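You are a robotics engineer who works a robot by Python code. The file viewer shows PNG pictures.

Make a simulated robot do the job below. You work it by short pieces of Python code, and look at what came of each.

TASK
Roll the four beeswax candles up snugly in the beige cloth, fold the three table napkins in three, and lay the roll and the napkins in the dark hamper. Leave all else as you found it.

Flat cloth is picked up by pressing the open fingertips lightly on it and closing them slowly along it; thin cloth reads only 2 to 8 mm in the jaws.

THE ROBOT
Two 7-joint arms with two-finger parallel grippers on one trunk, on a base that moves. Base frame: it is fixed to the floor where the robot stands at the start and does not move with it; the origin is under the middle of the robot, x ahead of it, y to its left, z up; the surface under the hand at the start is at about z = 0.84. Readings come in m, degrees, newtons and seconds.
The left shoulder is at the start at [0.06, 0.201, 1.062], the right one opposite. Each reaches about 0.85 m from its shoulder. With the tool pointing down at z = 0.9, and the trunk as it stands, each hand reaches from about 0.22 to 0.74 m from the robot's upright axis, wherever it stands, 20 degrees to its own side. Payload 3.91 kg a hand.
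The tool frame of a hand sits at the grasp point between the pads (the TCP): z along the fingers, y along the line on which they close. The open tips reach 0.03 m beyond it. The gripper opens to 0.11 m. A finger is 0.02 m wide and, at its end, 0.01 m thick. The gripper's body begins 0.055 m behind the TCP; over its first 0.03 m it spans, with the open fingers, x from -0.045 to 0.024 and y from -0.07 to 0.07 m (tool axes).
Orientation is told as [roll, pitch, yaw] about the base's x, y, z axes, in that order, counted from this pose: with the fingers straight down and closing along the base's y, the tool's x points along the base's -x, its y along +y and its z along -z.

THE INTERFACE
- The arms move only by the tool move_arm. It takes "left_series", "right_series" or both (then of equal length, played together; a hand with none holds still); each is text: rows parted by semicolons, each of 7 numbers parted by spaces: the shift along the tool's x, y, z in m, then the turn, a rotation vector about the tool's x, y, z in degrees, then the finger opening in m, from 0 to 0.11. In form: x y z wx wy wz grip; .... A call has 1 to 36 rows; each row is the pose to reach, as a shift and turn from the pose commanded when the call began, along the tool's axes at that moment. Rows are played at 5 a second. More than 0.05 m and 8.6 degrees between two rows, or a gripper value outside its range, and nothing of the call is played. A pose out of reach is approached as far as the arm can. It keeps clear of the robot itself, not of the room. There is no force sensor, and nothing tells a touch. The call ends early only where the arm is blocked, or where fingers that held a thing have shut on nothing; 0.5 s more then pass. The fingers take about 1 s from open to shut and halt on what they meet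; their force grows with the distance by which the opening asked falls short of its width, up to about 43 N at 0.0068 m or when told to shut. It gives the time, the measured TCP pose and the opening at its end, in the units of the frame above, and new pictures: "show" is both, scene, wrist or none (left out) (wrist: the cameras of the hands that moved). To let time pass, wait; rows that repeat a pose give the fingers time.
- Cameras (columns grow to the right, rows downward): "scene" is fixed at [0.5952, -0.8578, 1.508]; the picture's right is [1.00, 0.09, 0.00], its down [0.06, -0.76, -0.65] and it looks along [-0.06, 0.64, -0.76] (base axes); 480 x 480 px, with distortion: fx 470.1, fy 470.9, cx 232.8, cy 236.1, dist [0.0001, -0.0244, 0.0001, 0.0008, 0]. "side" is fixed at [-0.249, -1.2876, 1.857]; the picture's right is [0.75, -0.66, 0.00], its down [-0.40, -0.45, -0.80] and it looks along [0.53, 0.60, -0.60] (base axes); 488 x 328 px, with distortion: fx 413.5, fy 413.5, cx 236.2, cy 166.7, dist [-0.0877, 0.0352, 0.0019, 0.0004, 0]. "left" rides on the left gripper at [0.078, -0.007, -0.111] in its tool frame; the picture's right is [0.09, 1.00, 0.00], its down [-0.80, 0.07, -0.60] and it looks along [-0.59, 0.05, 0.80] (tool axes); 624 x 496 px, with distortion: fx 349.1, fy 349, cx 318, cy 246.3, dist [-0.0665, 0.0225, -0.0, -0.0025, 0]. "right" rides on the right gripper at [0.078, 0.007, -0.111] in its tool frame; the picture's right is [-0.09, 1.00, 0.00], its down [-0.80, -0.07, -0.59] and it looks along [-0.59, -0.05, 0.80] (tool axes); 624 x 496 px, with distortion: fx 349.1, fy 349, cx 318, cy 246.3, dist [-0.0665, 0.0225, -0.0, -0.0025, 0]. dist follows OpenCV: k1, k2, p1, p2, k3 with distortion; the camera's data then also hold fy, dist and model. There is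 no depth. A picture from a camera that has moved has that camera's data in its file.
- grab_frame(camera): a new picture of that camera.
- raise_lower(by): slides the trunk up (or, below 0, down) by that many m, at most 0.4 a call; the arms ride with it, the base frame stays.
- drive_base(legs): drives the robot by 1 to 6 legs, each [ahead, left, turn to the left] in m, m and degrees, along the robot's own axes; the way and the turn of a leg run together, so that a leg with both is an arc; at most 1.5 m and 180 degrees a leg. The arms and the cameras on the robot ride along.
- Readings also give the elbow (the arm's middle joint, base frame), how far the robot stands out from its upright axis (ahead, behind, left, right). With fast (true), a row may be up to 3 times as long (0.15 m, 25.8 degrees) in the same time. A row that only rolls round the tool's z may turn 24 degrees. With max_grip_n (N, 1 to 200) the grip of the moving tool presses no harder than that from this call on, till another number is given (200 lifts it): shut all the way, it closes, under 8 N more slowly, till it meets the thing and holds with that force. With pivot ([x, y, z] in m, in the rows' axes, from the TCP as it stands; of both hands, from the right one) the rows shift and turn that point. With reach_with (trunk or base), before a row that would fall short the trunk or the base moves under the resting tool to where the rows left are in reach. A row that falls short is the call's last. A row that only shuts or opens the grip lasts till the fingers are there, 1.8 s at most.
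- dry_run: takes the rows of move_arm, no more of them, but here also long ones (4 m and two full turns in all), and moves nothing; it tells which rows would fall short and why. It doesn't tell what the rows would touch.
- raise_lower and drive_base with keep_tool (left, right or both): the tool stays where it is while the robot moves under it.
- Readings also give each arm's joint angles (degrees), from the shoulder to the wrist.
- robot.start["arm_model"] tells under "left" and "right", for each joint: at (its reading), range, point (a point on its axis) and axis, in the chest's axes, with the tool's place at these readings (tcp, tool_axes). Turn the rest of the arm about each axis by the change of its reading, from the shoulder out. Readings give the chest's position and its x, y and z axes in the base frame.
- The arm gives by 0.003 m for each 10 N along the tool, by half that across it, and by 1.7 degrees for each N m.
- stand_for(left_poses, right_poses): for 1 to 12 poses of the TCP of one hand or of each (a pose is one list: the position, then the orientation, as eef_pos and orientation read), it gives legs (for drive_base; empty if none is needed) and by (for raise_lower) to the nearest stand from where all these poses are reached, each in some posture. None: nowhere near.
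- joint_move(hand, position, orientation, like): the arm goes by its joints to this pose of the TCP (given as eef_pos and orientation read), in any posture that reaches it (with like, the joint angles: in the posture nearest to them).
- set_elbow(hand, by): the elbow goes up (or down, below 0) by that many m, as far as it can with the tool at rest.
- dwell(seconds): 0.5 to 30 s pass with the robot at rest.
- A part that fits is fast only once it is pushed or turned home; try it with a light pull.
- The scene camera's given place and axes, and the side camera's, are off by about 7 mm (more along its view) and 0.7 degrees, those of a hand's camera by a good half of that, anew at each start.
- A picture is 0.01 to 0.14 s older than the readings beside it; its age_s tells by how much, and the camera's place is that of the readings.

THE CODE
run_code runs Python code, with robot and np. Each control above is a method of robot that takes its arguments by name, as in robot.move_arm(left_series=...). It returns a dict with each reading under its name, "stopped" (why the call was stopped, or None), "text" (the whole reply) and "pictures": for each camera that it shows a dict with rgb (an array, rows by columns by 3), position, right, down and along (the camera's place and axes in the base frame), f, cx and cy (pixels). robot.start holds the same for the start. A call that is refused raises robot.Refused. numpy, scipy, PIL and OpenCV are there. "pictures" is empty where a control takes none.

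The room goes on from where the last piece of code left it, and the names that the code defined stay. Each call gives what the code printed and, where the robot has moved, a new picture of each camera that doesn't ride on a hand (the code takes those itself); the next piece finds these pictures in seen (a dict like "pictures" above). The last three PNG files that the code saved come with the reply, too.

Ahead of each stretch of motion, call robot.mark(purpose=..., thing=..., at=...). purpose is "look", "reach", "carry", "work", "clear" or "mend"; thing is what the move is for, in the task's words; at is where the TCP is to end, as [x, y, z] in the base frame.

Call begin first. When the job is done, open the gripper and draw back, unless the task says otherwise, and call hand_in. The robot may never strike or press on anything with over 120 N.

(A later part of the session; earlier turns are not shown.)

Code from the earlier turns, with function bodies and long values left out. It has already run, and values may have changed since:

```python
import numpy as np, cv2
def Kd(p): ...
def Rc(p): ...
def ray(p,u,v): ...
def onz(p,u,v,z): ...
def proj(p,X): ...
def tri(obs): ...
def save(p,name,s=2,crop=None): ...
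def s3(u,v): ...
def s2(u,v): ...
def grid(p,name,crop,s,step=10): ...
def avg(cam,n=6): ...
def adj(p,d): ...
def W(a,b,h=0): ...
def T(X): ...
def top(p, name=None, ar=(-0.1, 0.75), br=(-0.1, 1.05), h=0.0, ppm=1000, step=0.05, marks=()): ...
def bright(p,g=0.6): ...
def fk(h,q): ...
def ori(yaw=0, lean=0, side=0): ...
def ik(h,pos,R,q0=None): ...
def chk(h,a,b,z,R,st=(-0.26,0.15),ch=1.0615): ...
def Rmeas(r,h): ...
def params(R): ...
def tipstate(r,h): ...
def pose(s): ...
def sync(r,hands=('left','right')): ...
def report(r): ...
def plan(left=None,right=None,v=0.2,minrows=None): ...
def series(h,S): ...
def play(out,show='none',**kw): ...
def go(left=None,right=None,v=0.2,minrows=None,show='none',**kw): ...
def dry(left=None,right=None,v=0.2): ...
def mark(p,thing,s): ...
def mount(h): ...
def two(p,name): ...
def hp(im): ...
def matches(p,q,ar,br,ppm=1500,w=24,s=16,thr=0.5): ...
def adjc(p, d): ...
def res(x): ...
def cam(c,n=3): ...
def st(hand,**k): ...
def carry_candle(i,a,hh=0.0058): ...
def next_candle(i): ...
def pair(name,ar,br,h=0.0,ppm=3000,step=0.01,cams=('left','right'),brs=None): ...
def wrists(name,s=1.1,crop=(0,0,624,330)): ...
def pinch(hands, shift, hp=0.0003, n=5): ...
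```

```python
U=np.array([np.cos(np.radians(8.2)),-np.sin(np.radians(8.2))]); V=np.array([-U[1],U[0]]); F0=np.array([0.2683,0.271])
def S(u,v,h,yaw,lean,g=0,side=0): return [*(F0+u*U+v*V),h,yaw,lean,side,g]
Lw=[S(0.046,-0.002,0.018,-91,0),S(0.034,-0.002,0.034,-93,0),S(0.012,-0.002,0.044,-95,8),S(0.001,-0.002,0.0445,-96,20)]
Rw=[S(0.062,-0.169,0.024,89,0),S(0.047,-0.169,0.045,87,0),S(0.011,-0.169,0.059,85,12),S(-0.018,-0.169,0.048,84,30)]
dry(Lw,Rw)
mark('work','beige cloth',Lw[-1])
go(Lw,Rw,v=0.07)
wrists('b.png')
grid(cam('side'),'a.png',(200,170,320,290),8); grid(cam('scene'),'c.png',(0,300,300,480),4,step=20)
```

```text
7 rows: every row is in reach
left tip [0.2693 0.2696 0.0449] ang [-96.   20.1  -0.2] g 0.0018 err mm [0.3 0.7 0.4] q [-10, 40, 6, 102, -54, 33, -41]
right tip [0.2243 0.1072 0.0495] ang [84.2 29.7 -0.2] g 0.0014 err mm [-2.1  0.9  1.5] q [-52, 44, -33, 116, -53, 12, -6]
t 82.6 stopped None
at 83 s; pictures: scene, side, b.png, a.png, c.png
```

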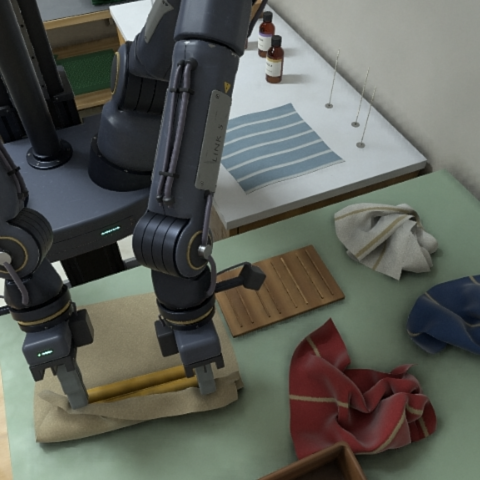

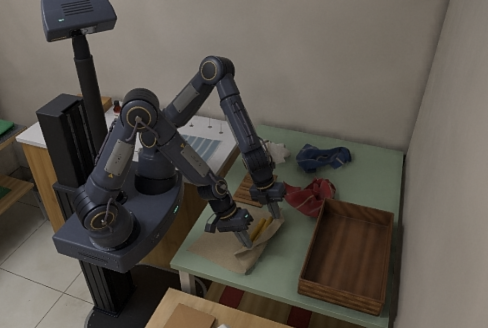

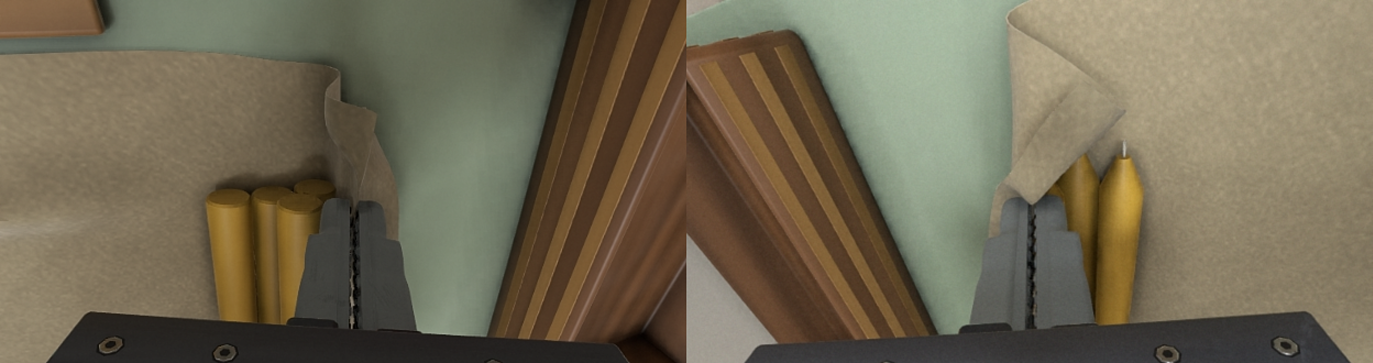

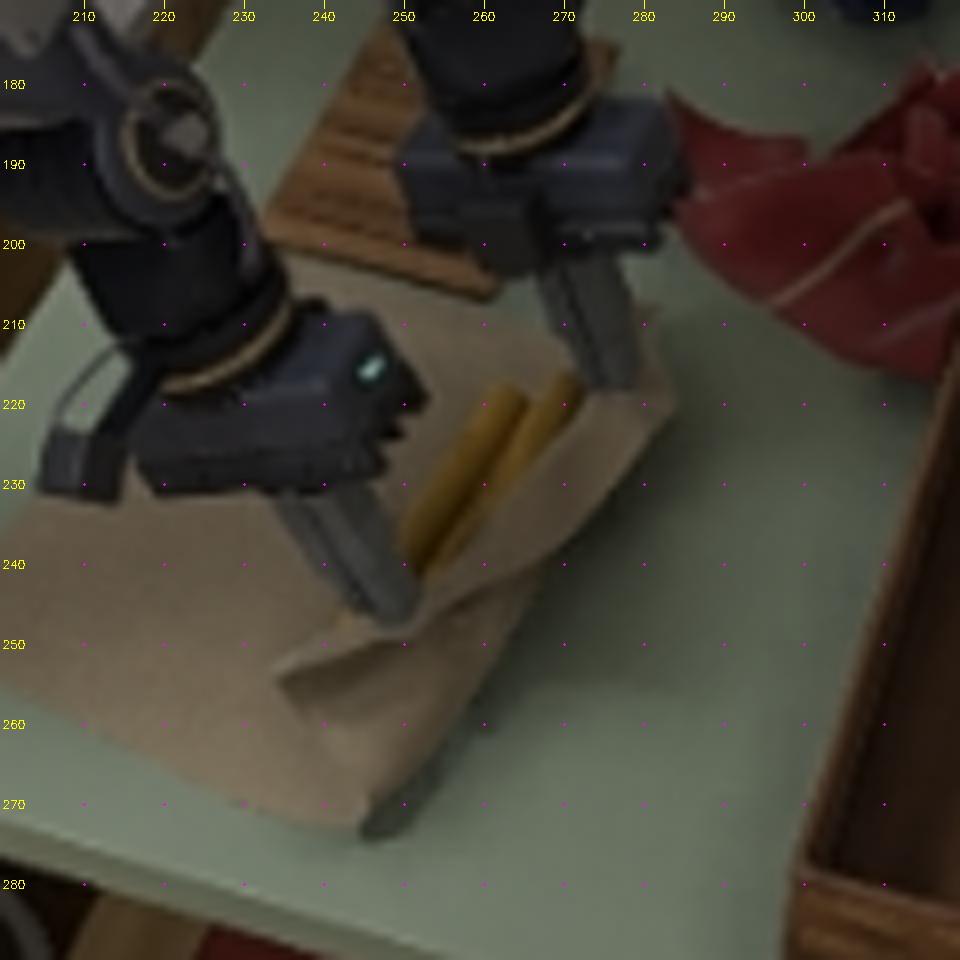

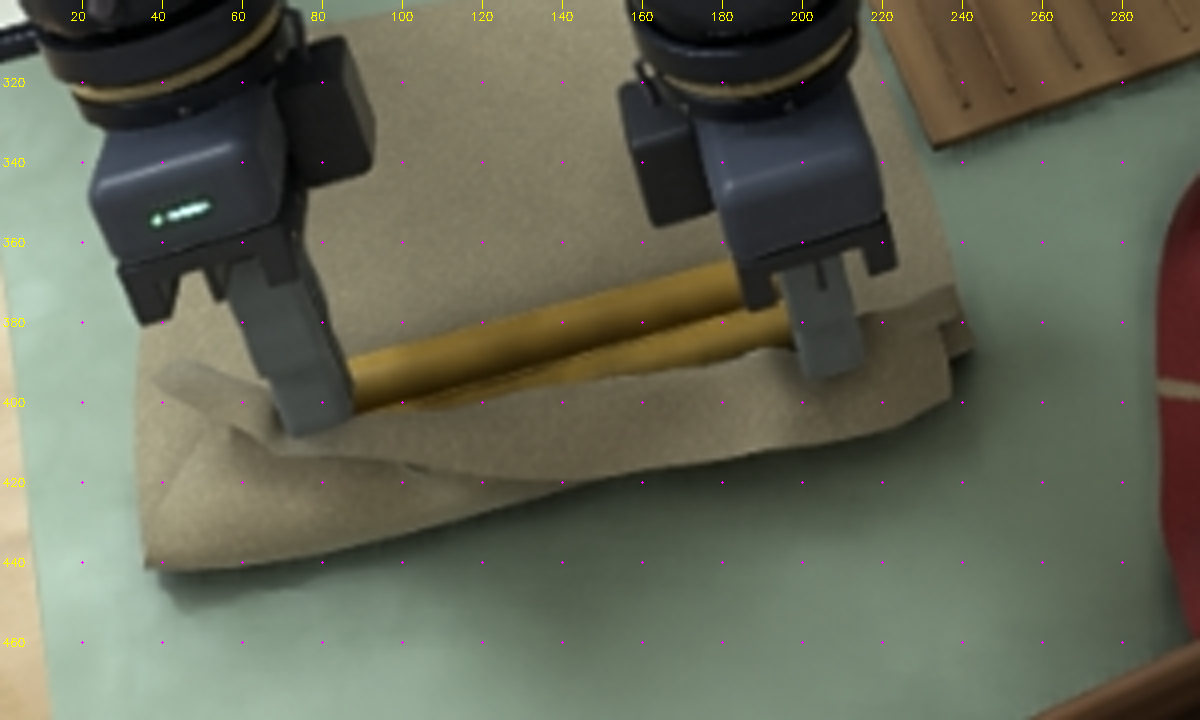

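```python
Lw=[S(-0.012,-0.004,0.0435,-97,15,0.006),S(-0.033,-0.008,0.038,-98,10,0.006),S(-0.052,-0.01,0.030,-98,10,0.006)]
mark('work','beige cloth',Lw[-1])
go([st('left',g=0.006)],minrows=2)
wrists('a.png')
go(Lw,v=0.04)
wrists('b.png')
grid(cam('scene'),'c.png',(0,300,300,480),4,step=20)
```

```text
left tip [0.2683 0.269  0.0444] ang [-96.   19.9  -0.1] g 0.0055 err mm [-0.7  0.2 -0.1] q [-10, 40, 6, 102, -54, 33, -41]
right tip [0.2241 0.1068 0.0487] ang [84.2 30.2  0.1] g 0.0014 err mm [-2.3  0.5  0.7] q [-54, 45, -35, 116, -53, 10, -5]
t 84.5 stopped None
left tip [0.2146 0.2681 0.0295] ang [-97.8  10.3  -0.1] g 0.0055 err mm [-0.8 -0.4 -0.5] q [-8, 40, 10, 106, -47, 39, -48]
right tip [0.2243 0.1068 0.0486] ang [84.2 30.2  0.1] g 0.0014 err mm [-2.1  0.5  0.6] q [-54, 45, -35, 116, -53, 10, -5]
t 86.4 stopped None
at 86 s; pictures: scene, side, a.png, b.png, c.png
```

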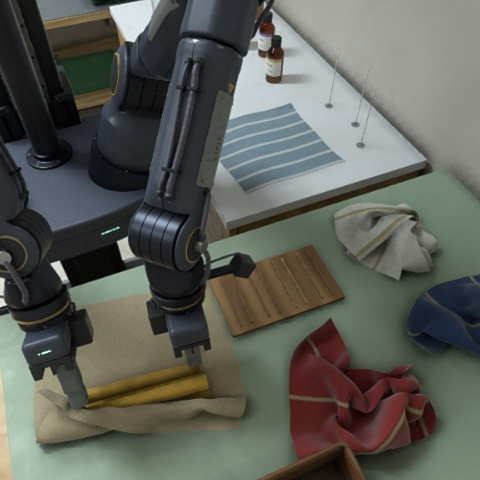

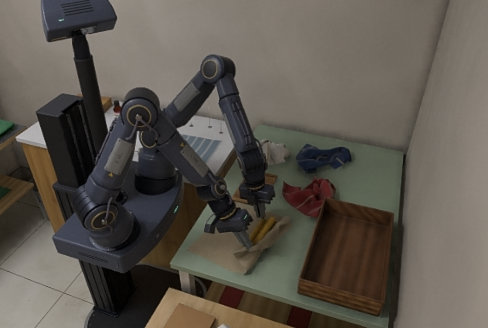

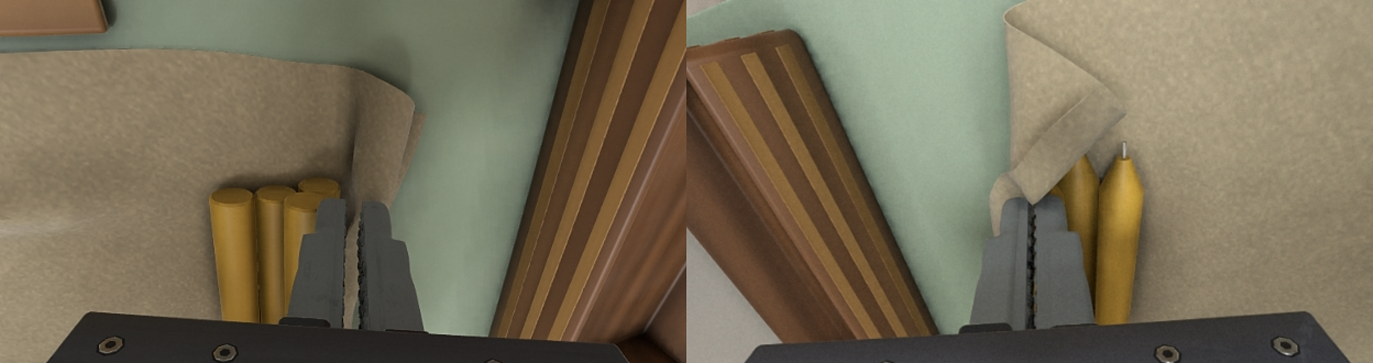

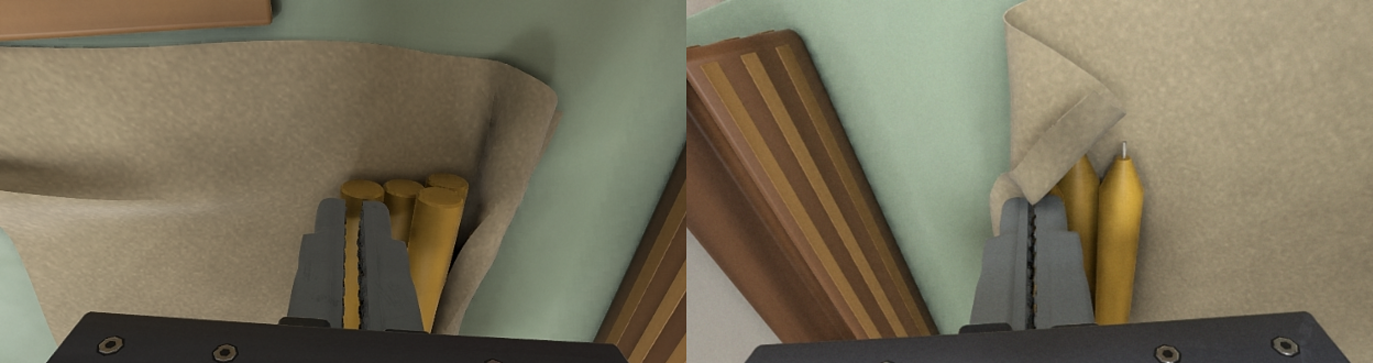

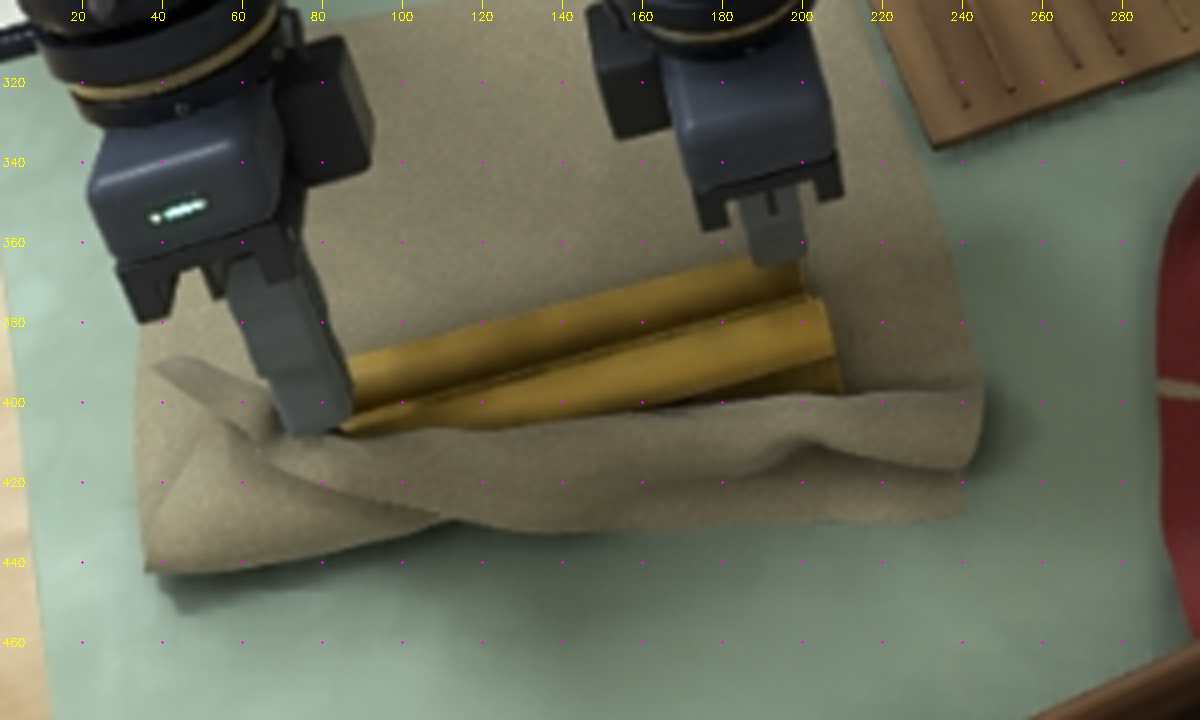

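```python
Sx=cam('scene'); Dx=cam('side',5); Lx=cam('left')
top(Sx,'a.png',ar=(0.16,0.38),br=(0.0,0.36),h=0.0,ppm=3000,step=0.01);
grid(bright(Dx,0.7),'b.png',(215,185,315,285),9)
top(Lx,'c.png',ar=(0.04,0.38),br=(0.16,0.36),h=0.0,ppm=3000,step=0.01);
```

```text
at 86 s; pictures: a.png, b.png, c.png
```

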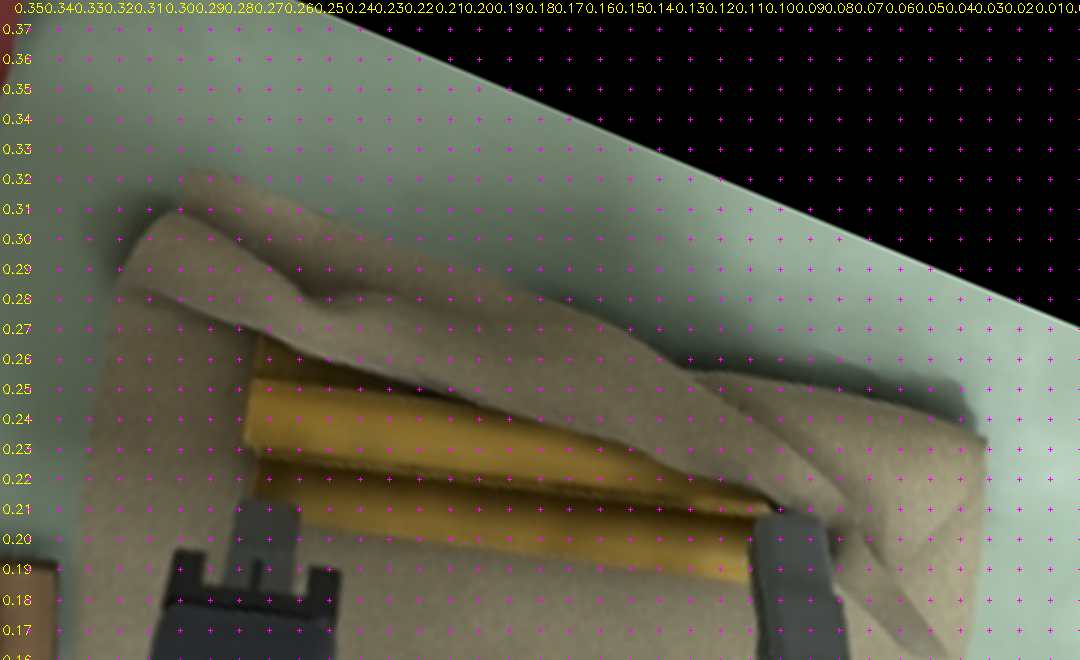

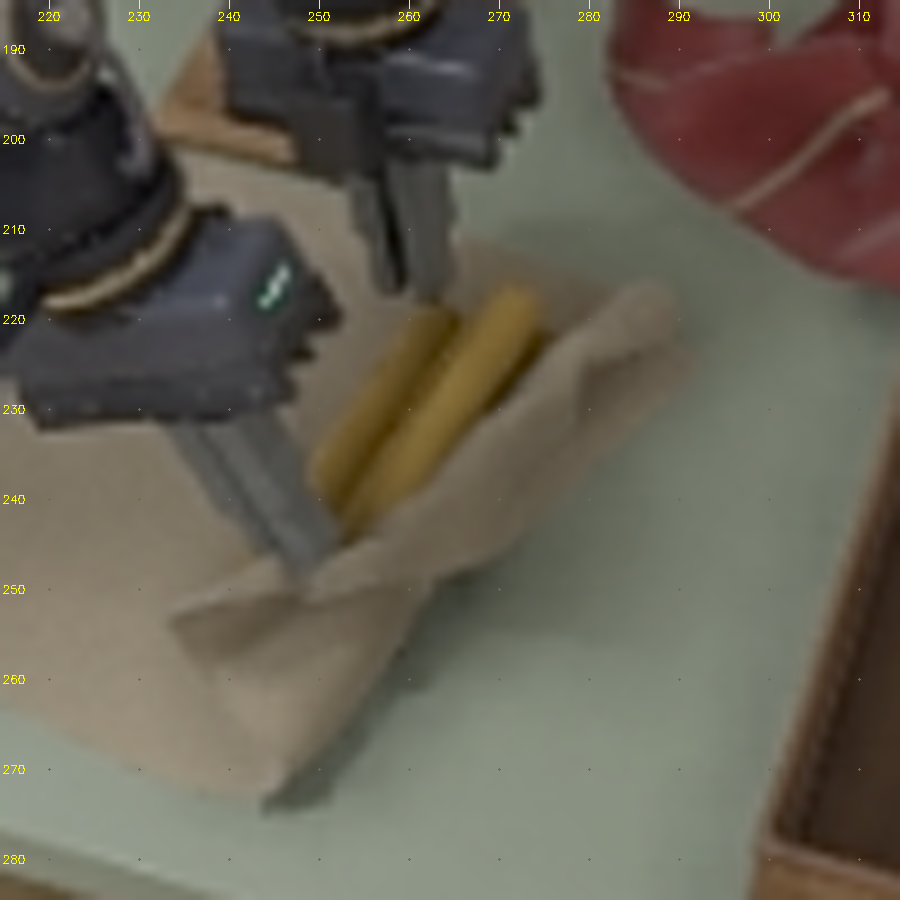

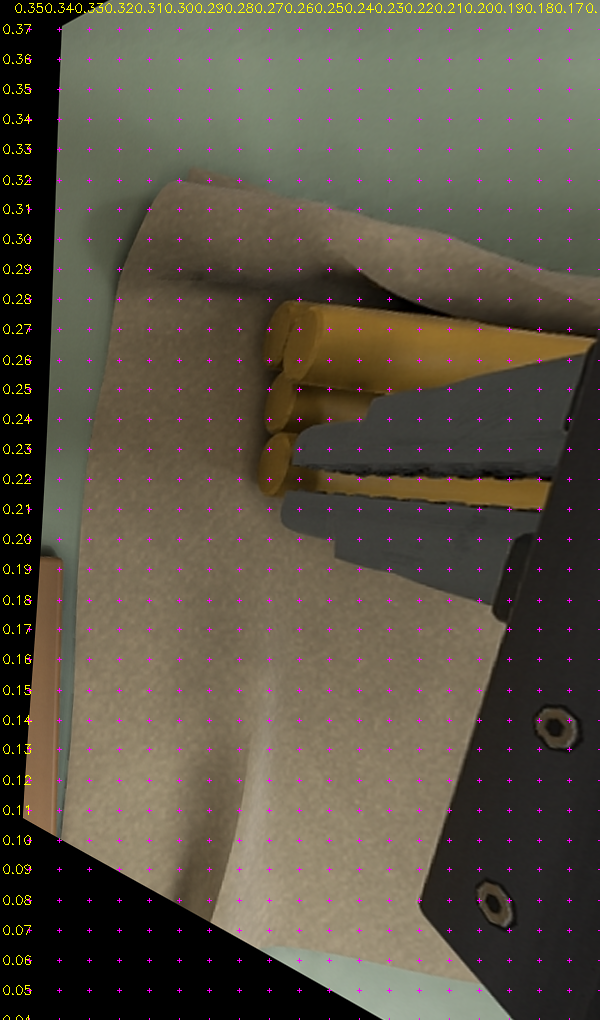

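```python
Lw=[S(-0.045,-0.008,0.06,-98,8,0.02),S(0.0,-0.004,0.078,-98,4,0.035),S(0.06,-0.004,0.07,-98,0,0.042),S(0.083,-0.004,0.045,-98,0,0.042)]
Rw=[S(0.011,-0.169,0.058,84,12),S(0.047,-0.169,0.044,83,0),S(0.062,-0.169,0.024,82,0),S(0.068,-0.169,0.006,82,0)]
mark('mend','beige cloth',Lw[-1])
go(Lw,Rw,v=0.08)
wrists('b.png')
top(cam('left'),'a.png',ar=(0.18,0.41),br=(0.16,0.38),h=0.0,ppm=4000,step=0.01);
```

```text
left tip [0.3496 0.255  0.0445] ang [-97.9  -0.1   0.1] g 0.0405 err mm [-0.3 -0.2 -0.5] q [-6, 61, 15, 58, -35, 71, -71]
right tip [0.3098 0.0939 0.0076] ang [82.4  0.   0.2] g 0.0014 err mm [-1.7 -0.1  1.6] q [-13, 58, 2, 72, -25, 57, -51]
t 89.2 stopped None
at 89 s; pictures: scene, side, b.png, a.png
```

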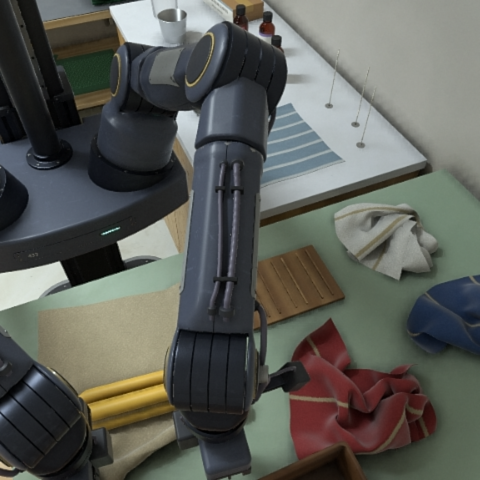

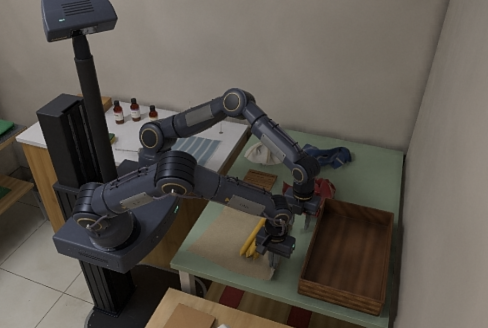

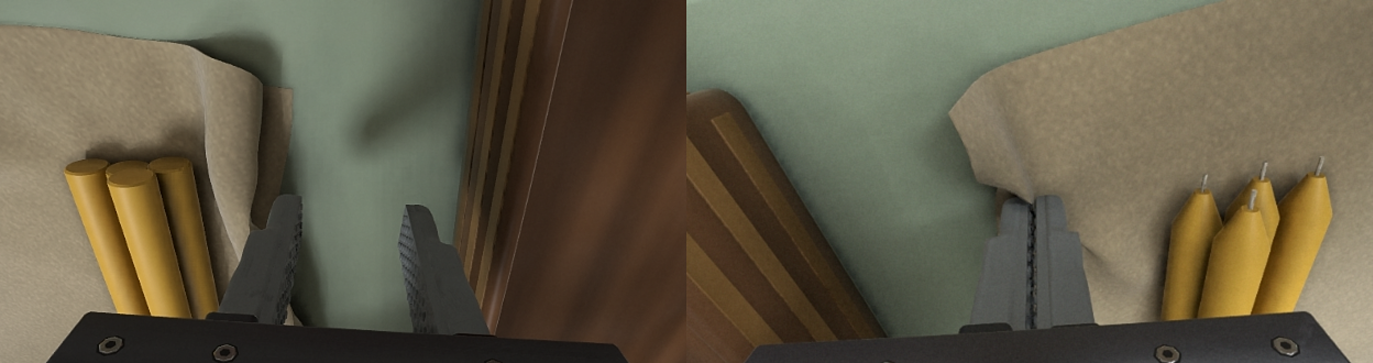

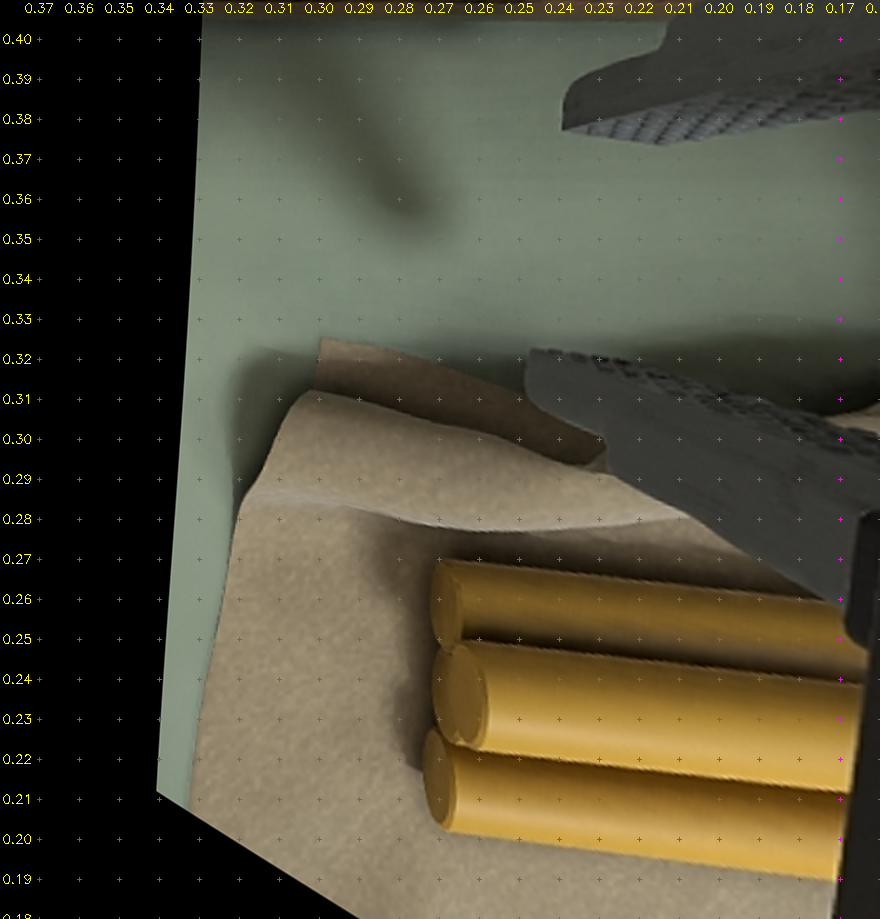

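```python
p0=np.array([0.3305,0.281]); 
mark('mend','beige cloth',[*(p0+0.048*U),0.0,-98,2,0,0.012])
go([[*p0,0.022,-98,2,0,0.012],[*p0,0.0005,-98,2,0,0.012]],v=0.05,minrows=[3,2])
wrists('b.png')
go([[*(p0+0.047*U+0.003*V),0.0005,-98,2,0,0.012]],v=0.04)
wrists('c.png')
top(cam('left'),'a.png',ar=(0.18,0.41),br=(0.16,0.38),h=0.0,ppm=4000,step=0.01);
```

```text
left tip [0.3301 0.2809 0.0026] ang [-98.    1.8  -0.2] g 0.0131 err mm [-0.4 -0.1  2.1] q [-2, 59, 14, 69, -37, 60, -70]
right tip [0.3096 0.0945 0.0072] ang [82.4  0.   0.2] g 0.0014 err mm [-1.9  0.5  1.2] q [-13, 58, 2, 72, -25, 57, -51]
t 90.8 stopped None
left tip [0.3766 0.2773 0.0026] ang [-98.    1.6  -0.1] g 0.0131 err mm [-0.8  0.   2.1] q [-3, 67, 14, 53, -36, 67, -75]
right tip [0.3097 0.0944 0.007 ] ang [82.4  0.   0.2] g 0.0014 err mm [-1.8  0.4  1. ] q [-13, 59, 2, 72, -25, 57, -51]
t 92.4 stopped None
at 93 s; pictures: scene, side, b.png, c.png, a.png
```

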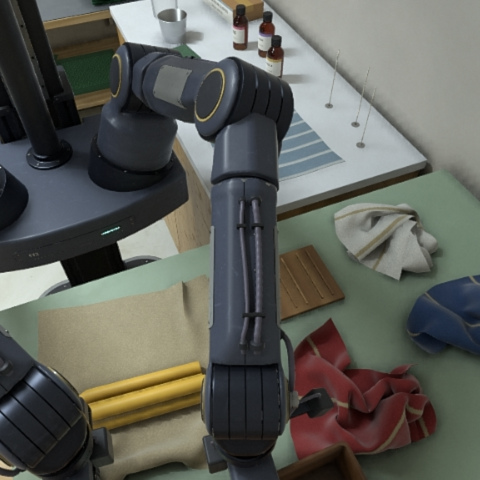

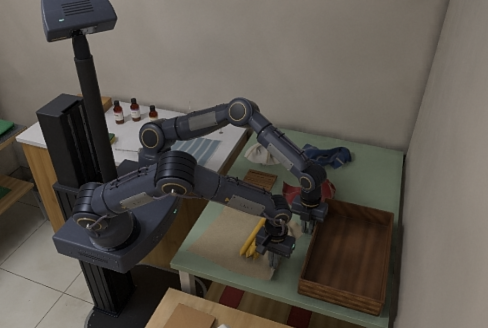

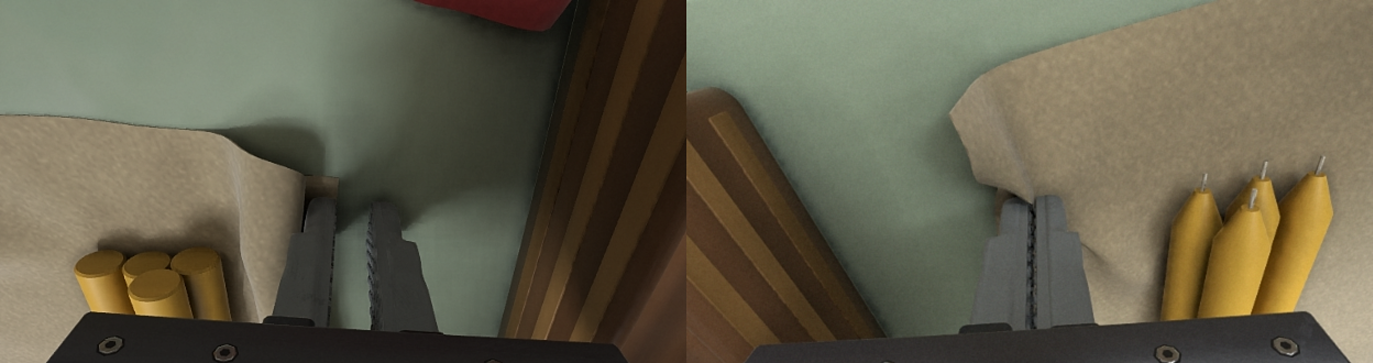

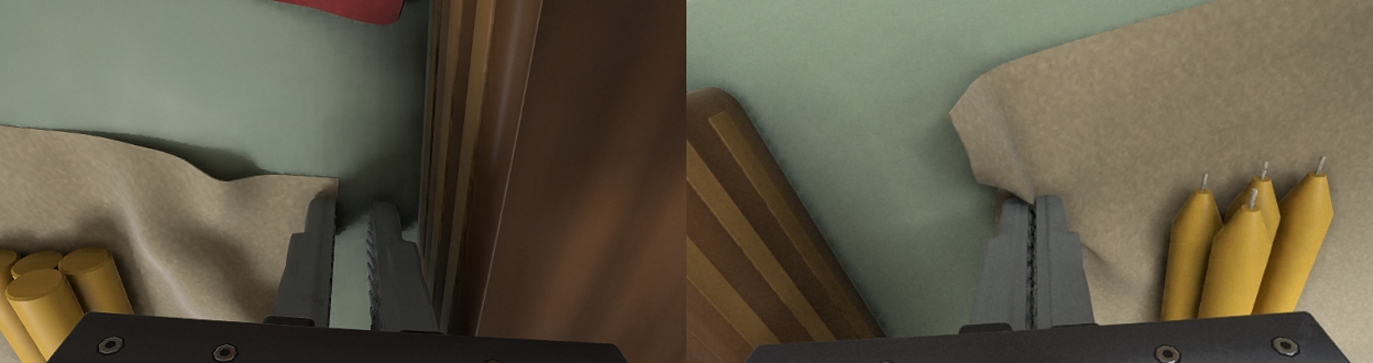

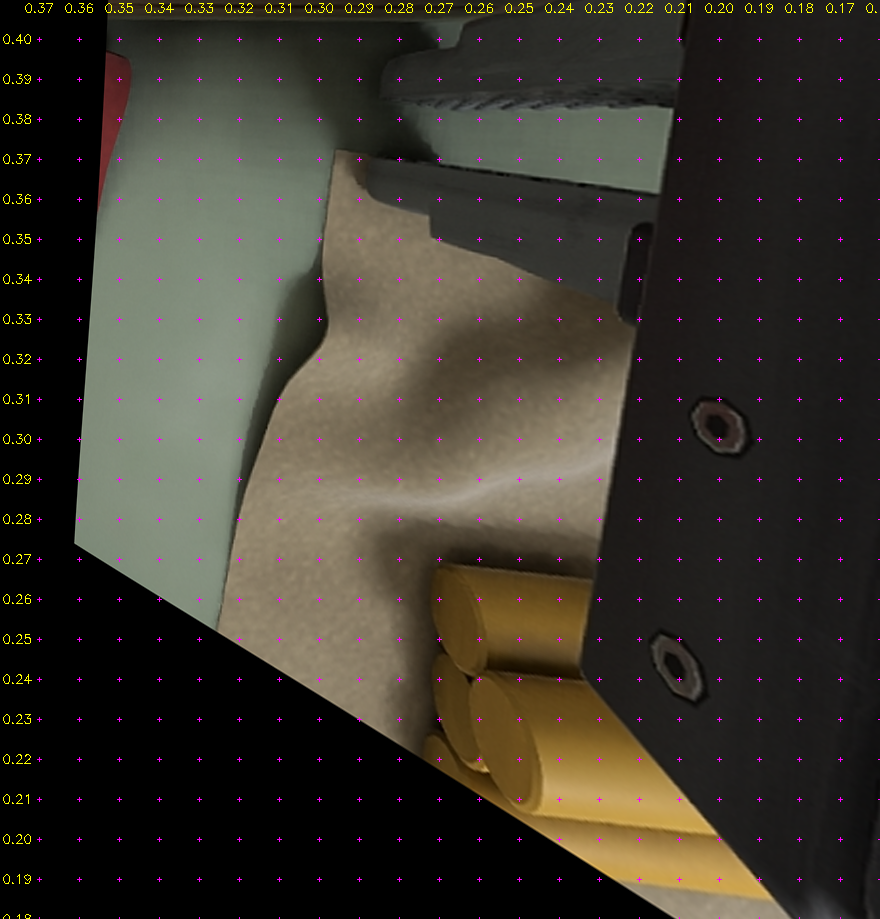

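```python
mark('mend','beige cloth',S(0.082,-0.003,0.0,-98,0,0.044))
go([st('left',h=0.012),S(0.084,-0.003,0.024,-98,0,0.044)],v=0.06,minrows=[1,3])
top(cam('left'),'a.png',ar=(0.22,0.41),br=(0.16,0.36),h=0.0,ppm=4500,step=0.01);
wrists('b.png')
```

```text
left tip [0.3505 0.2554 0.0247] ang [-98.    0.1  -0. ] g 0.0437 err mm [-0.5 -0.6  0.7] q [-5, 63, 14, 59, -35, 68, -71]
right tip [0.3097 0.0943 0.0071] ang [82.4  0.   0.2] g 0.0014 err mm [-1.8  0.3  1.1] q [-13, 58, 2, 72, -25, 57, -51]
t 93.8 stopped None
at 94 s; pictures: scene, side, a.png, b.png
```

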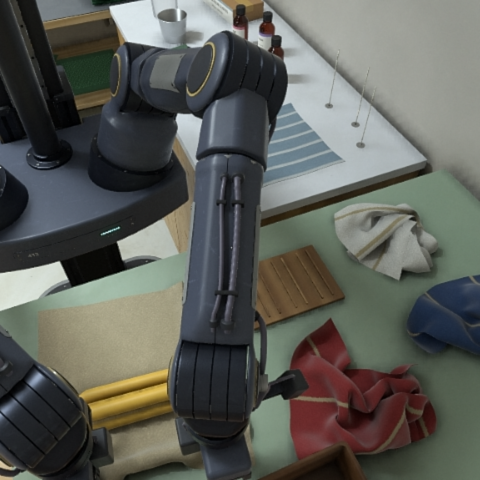

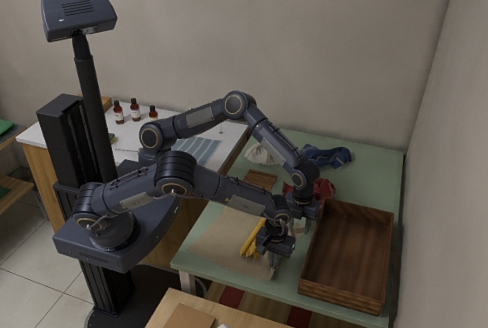

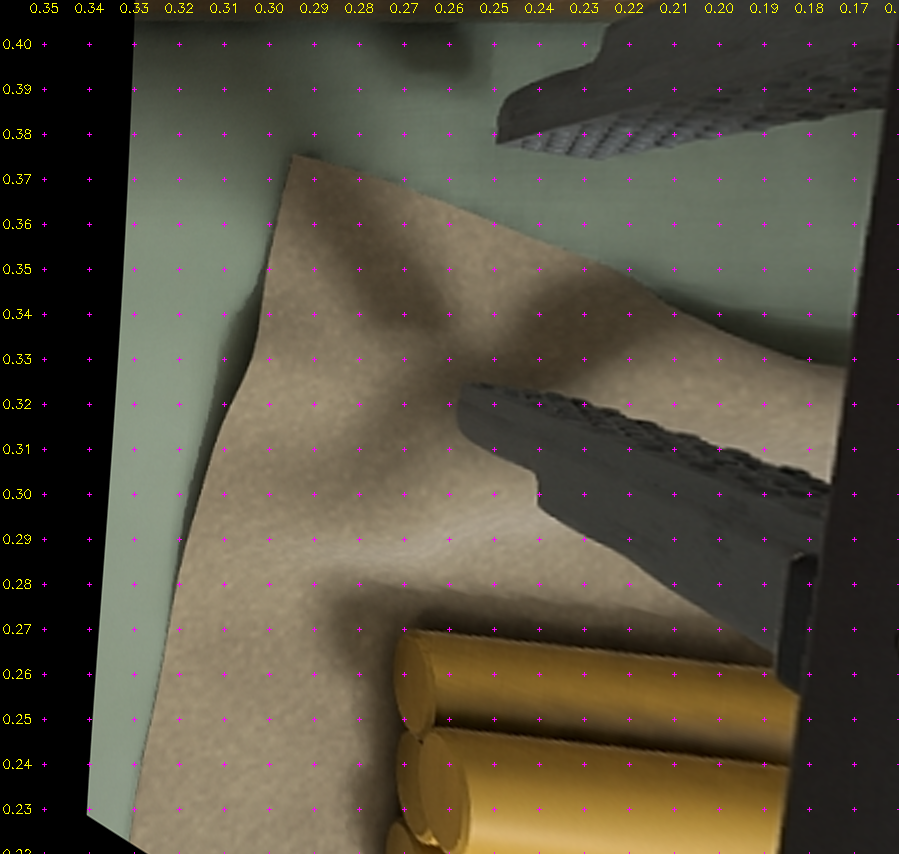

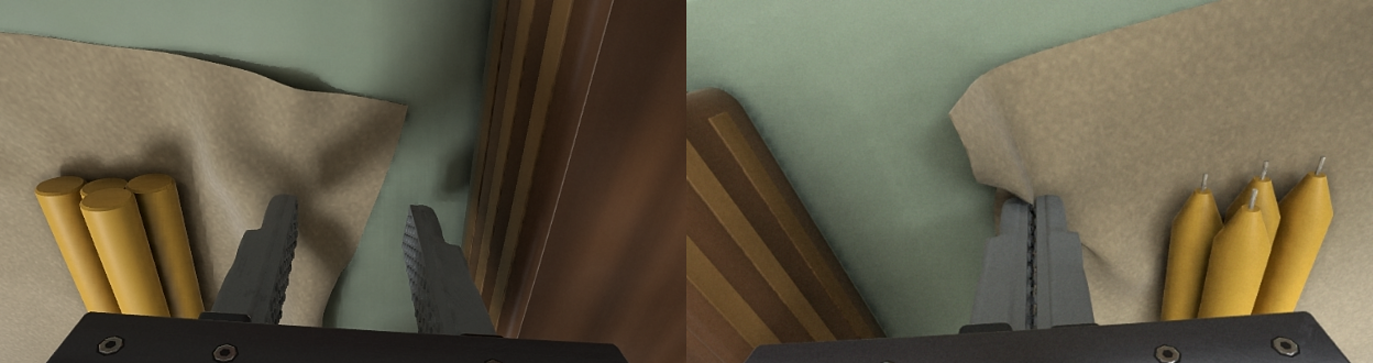

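```python
go([st('left',a=0.3475,h=-0.001)],v=0.04)
wrists('a.png')
pinch(['left'],-0.021*U,hp=-0.001,n=8)
wrists('b.png')
grid(cam('left'),'c.png',(130,20,430,300),3,step=20)
```

```text
left tip [0.3474 0.2556 0.0021] ang [-98.    0.1  -0. ] g 0.0437 err mm [-0.1 -0.4  3.1] q [-5, 64, 14, 60, -36, 65, -70]
right tip [0.3095 0.0944 0.0073] ang [82.4  0.   0.2] g 0.0014 err mm [-2.   0.4  1.3] q [-13, 58, 2, 72, -25, 57, -51]
t 94.9 stopped None
left tip [0.3275 0.2585 0.002 ] ang [-98.    0.1  -0.1] g 0.0018 err mm [ 0.8 -0.6  3. ] q [-3, 61, 15, 67, -38, 63, -68]
right tip [0.3096 0.0943 0.007 ] ang [82.4  0.   0.2] g 0.0014 err mm [-1.9  0.3  1. ] q [-13, 59, 2, 72, -25, 57, -51]
t 96.8 stopped None
at 97 s; pictures: scene, side, a.png, b.png, c.png
```

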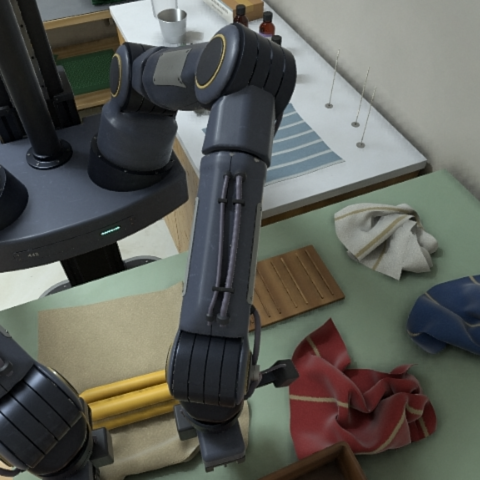

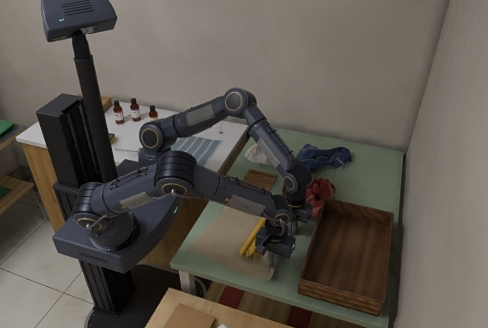

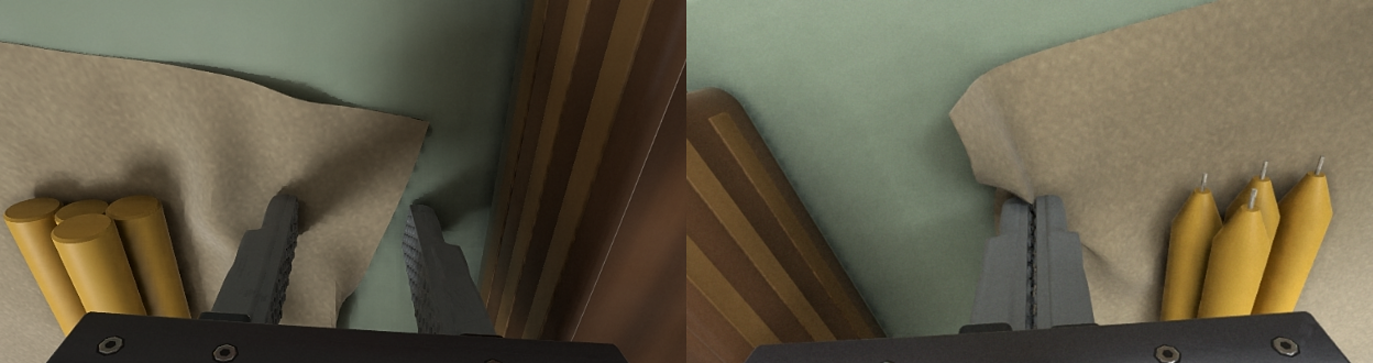

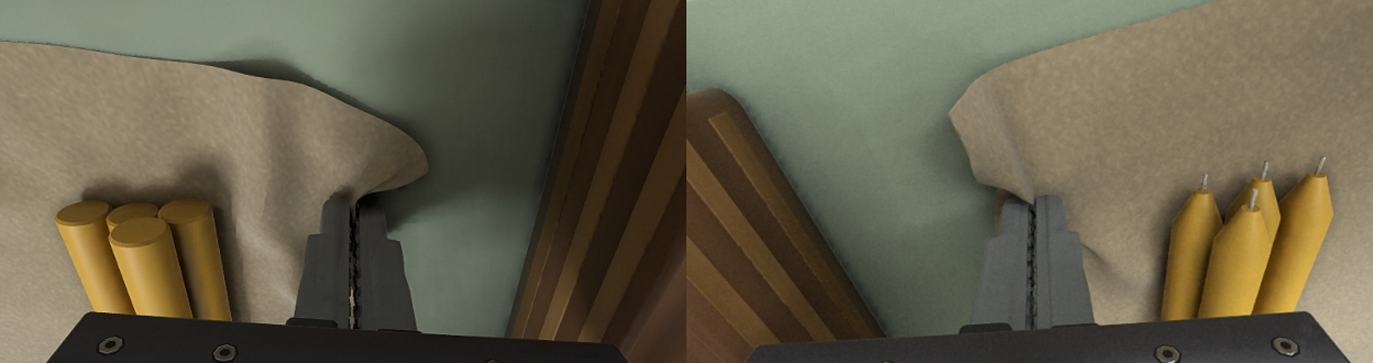

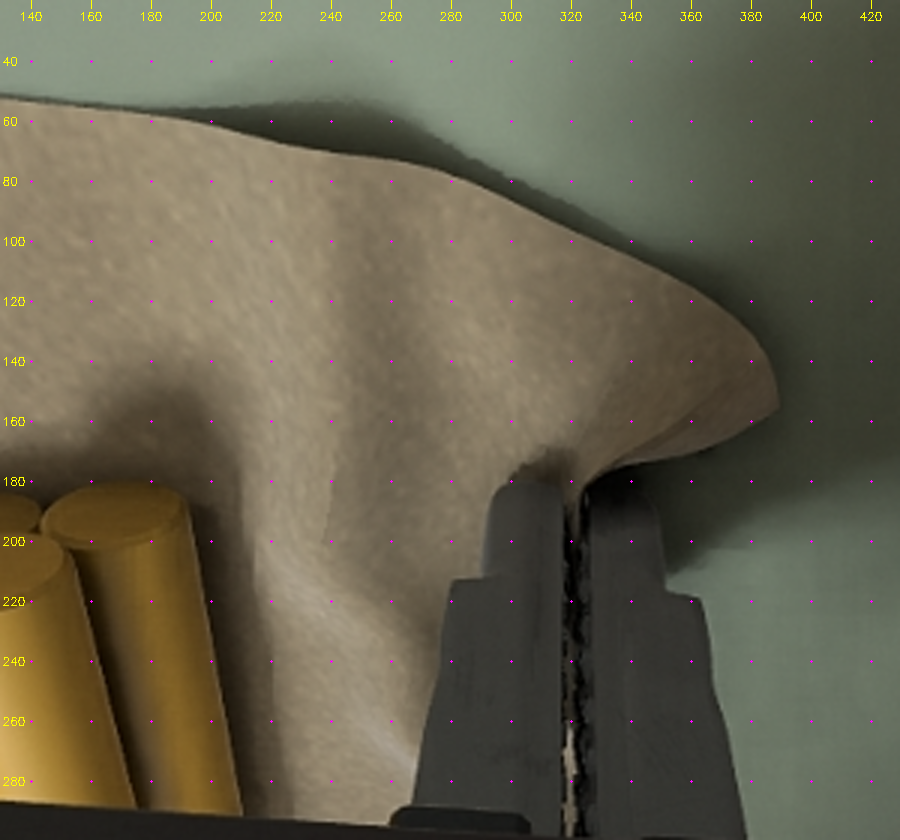

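```python
Lw=[S(0.059,-0.002,0.024,-98,0),S(0.046,0.0,0.044,-98,3),S(0.011,0.002,0.059,-98,18),S(-0.015,0.003,0.052,-98,35),S(-0.026,0.003,0.041,-98,45)]
Rw=[S(0.062,-0.169,0.025,82,0),S(0.047,-0.169,0.045,82,3),S(0.011,-0.169,0.060,82,18),S(-0.016,-0.169,0.053,82,35),S(-0.028,-0.169,0.041,82,45)]
dry(Lw,Rw)
mark('work','beige cloth',Lw[-1])
go(Lw,Rw,v=0.08)
wrists('b.png')
grid(bright(cam('side'),0.7),'a.png',(200,170,320,290),8); grid(cam('scene'),'c.png',(0,300,300,480),4,step=20)
```

```text
8 rows: every row is in reach
left tip [0.2424 0.277  0.0413] ang [-97.9  45.1  -0.1] g 0.0018 err mm [-0.6 -0.7  0.3] q [-17, 40, -3, 126, -140, 36, 44]
right tip [0.2148 0.1085 0.0422] ang [82.1 44.9 -0.1] g 0.0014 err mm [-1.7  0.7  1.2] q [-82, 77, -66, 126, -41, -23, 13]
t 99.6 stopped None
at 100 s; pictures: scene, side, b.png, a.png, c.png
```

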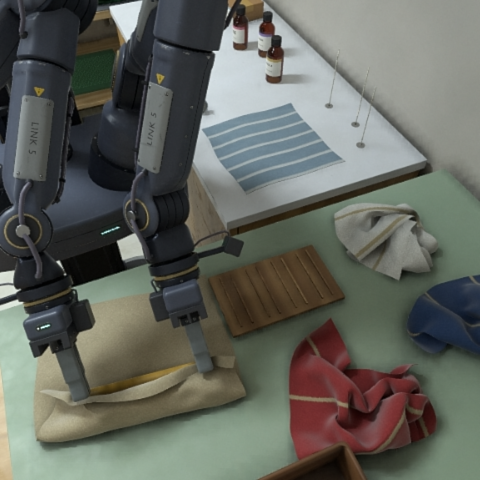

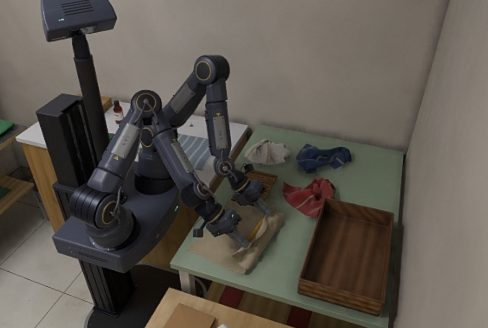

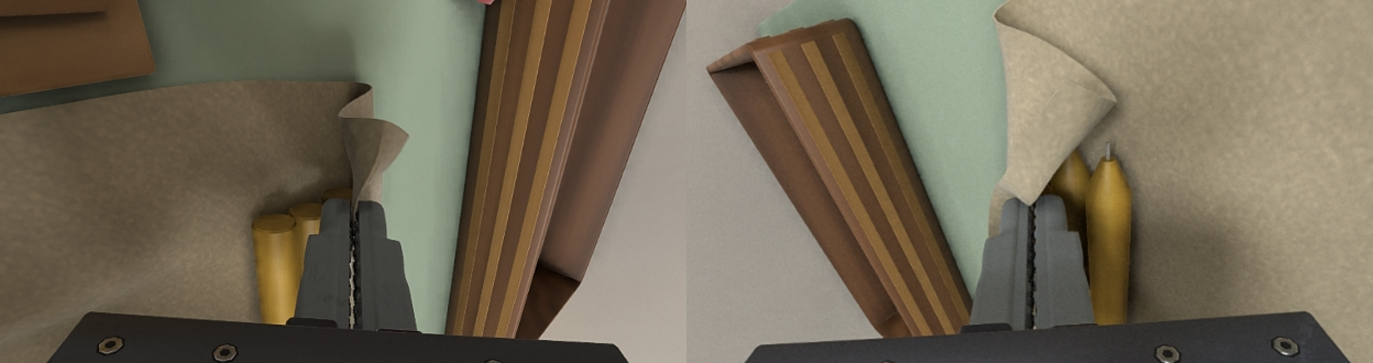

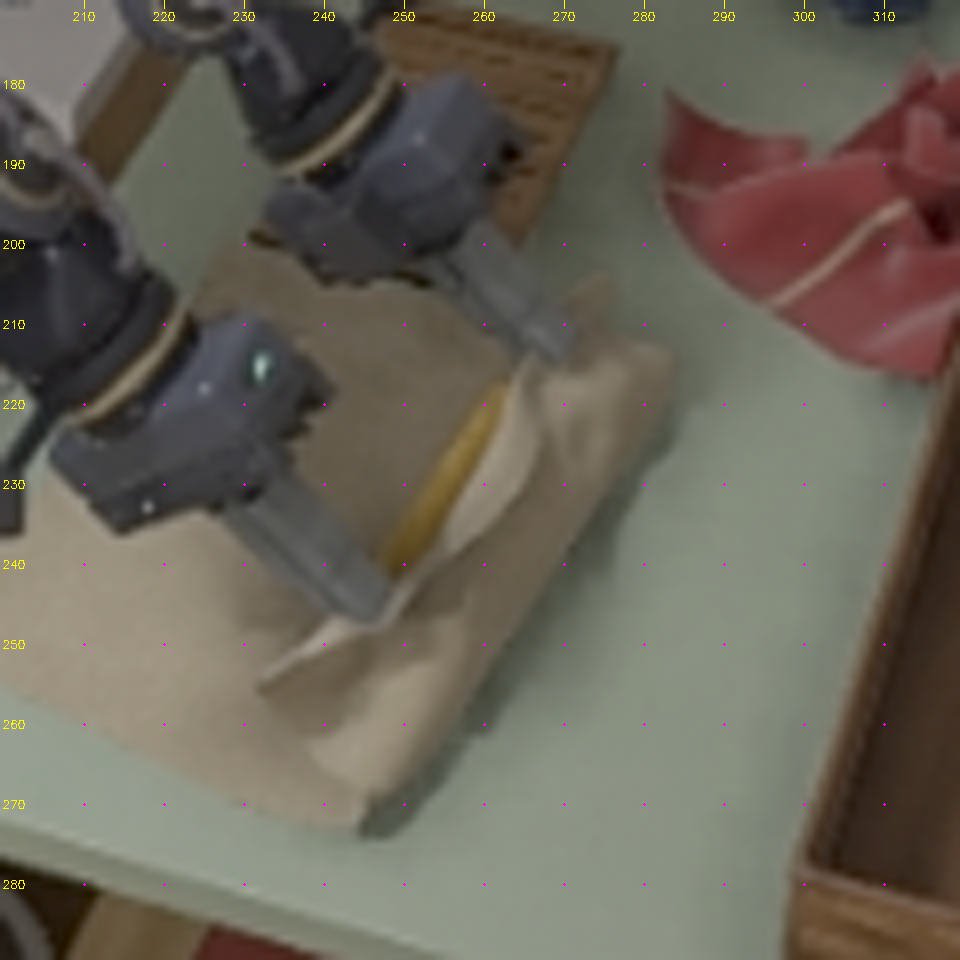

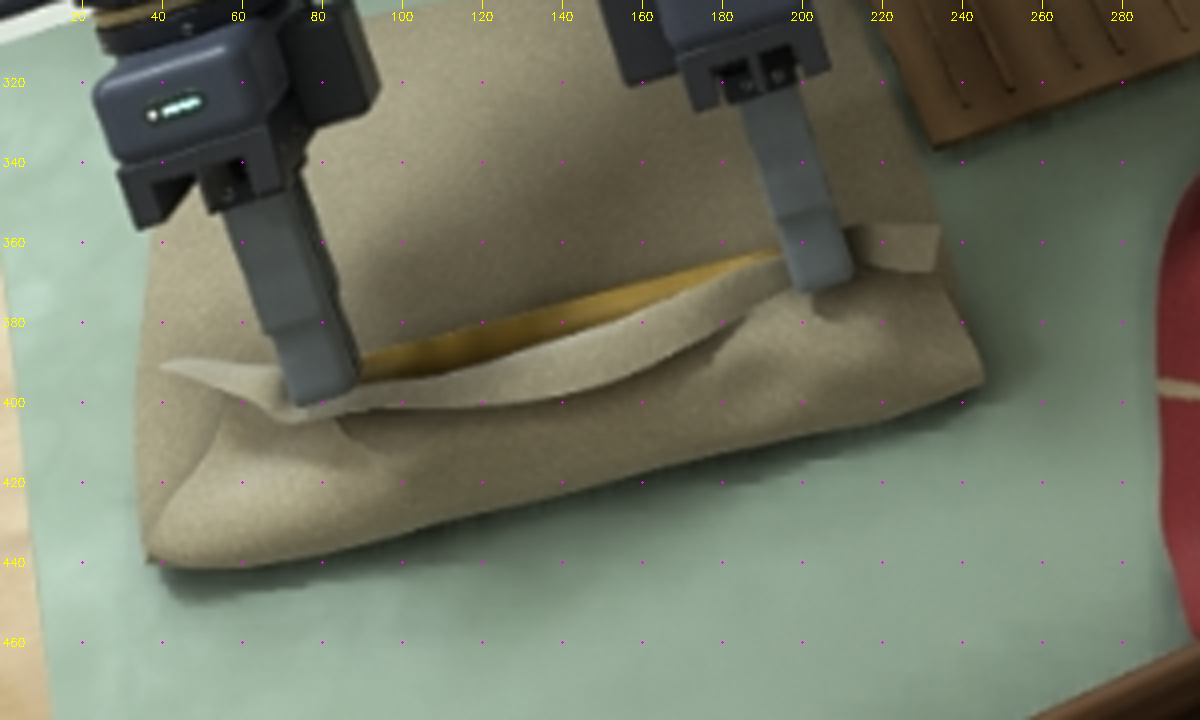

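```python
k=0.0175*0.707
Lw=[S(-0.026+k,0.003,0.041+k,-98,45,0.037)]
mark('work','beige cloth',S(-0.07,0.003,0.05,-98,35))
go(Lw,minrows=3)
wrists('b.png'); grid(cam('scene'),'c.png',(0,300,300,480),4,step=20)
```

```text
left tip [0.2541 0.2763 0.053 ] ang [-97.7  44.8  -0. ] g 0.0368 err mm [-1.1  0.3 -0.4] q [-18, 38, -4, 124, -136, 32, 40]
right tip [0.2145 0.1088 0.042 ] ang [82.3 44.8 -0. ] g 0.0014 err mm [-1.9  1.1  1. ] q [-82, 77, -66, 126, -41, -23, 13]
t 100.8 stopped None
at 101 s; pictures: scene, side, b.png, c.png
```

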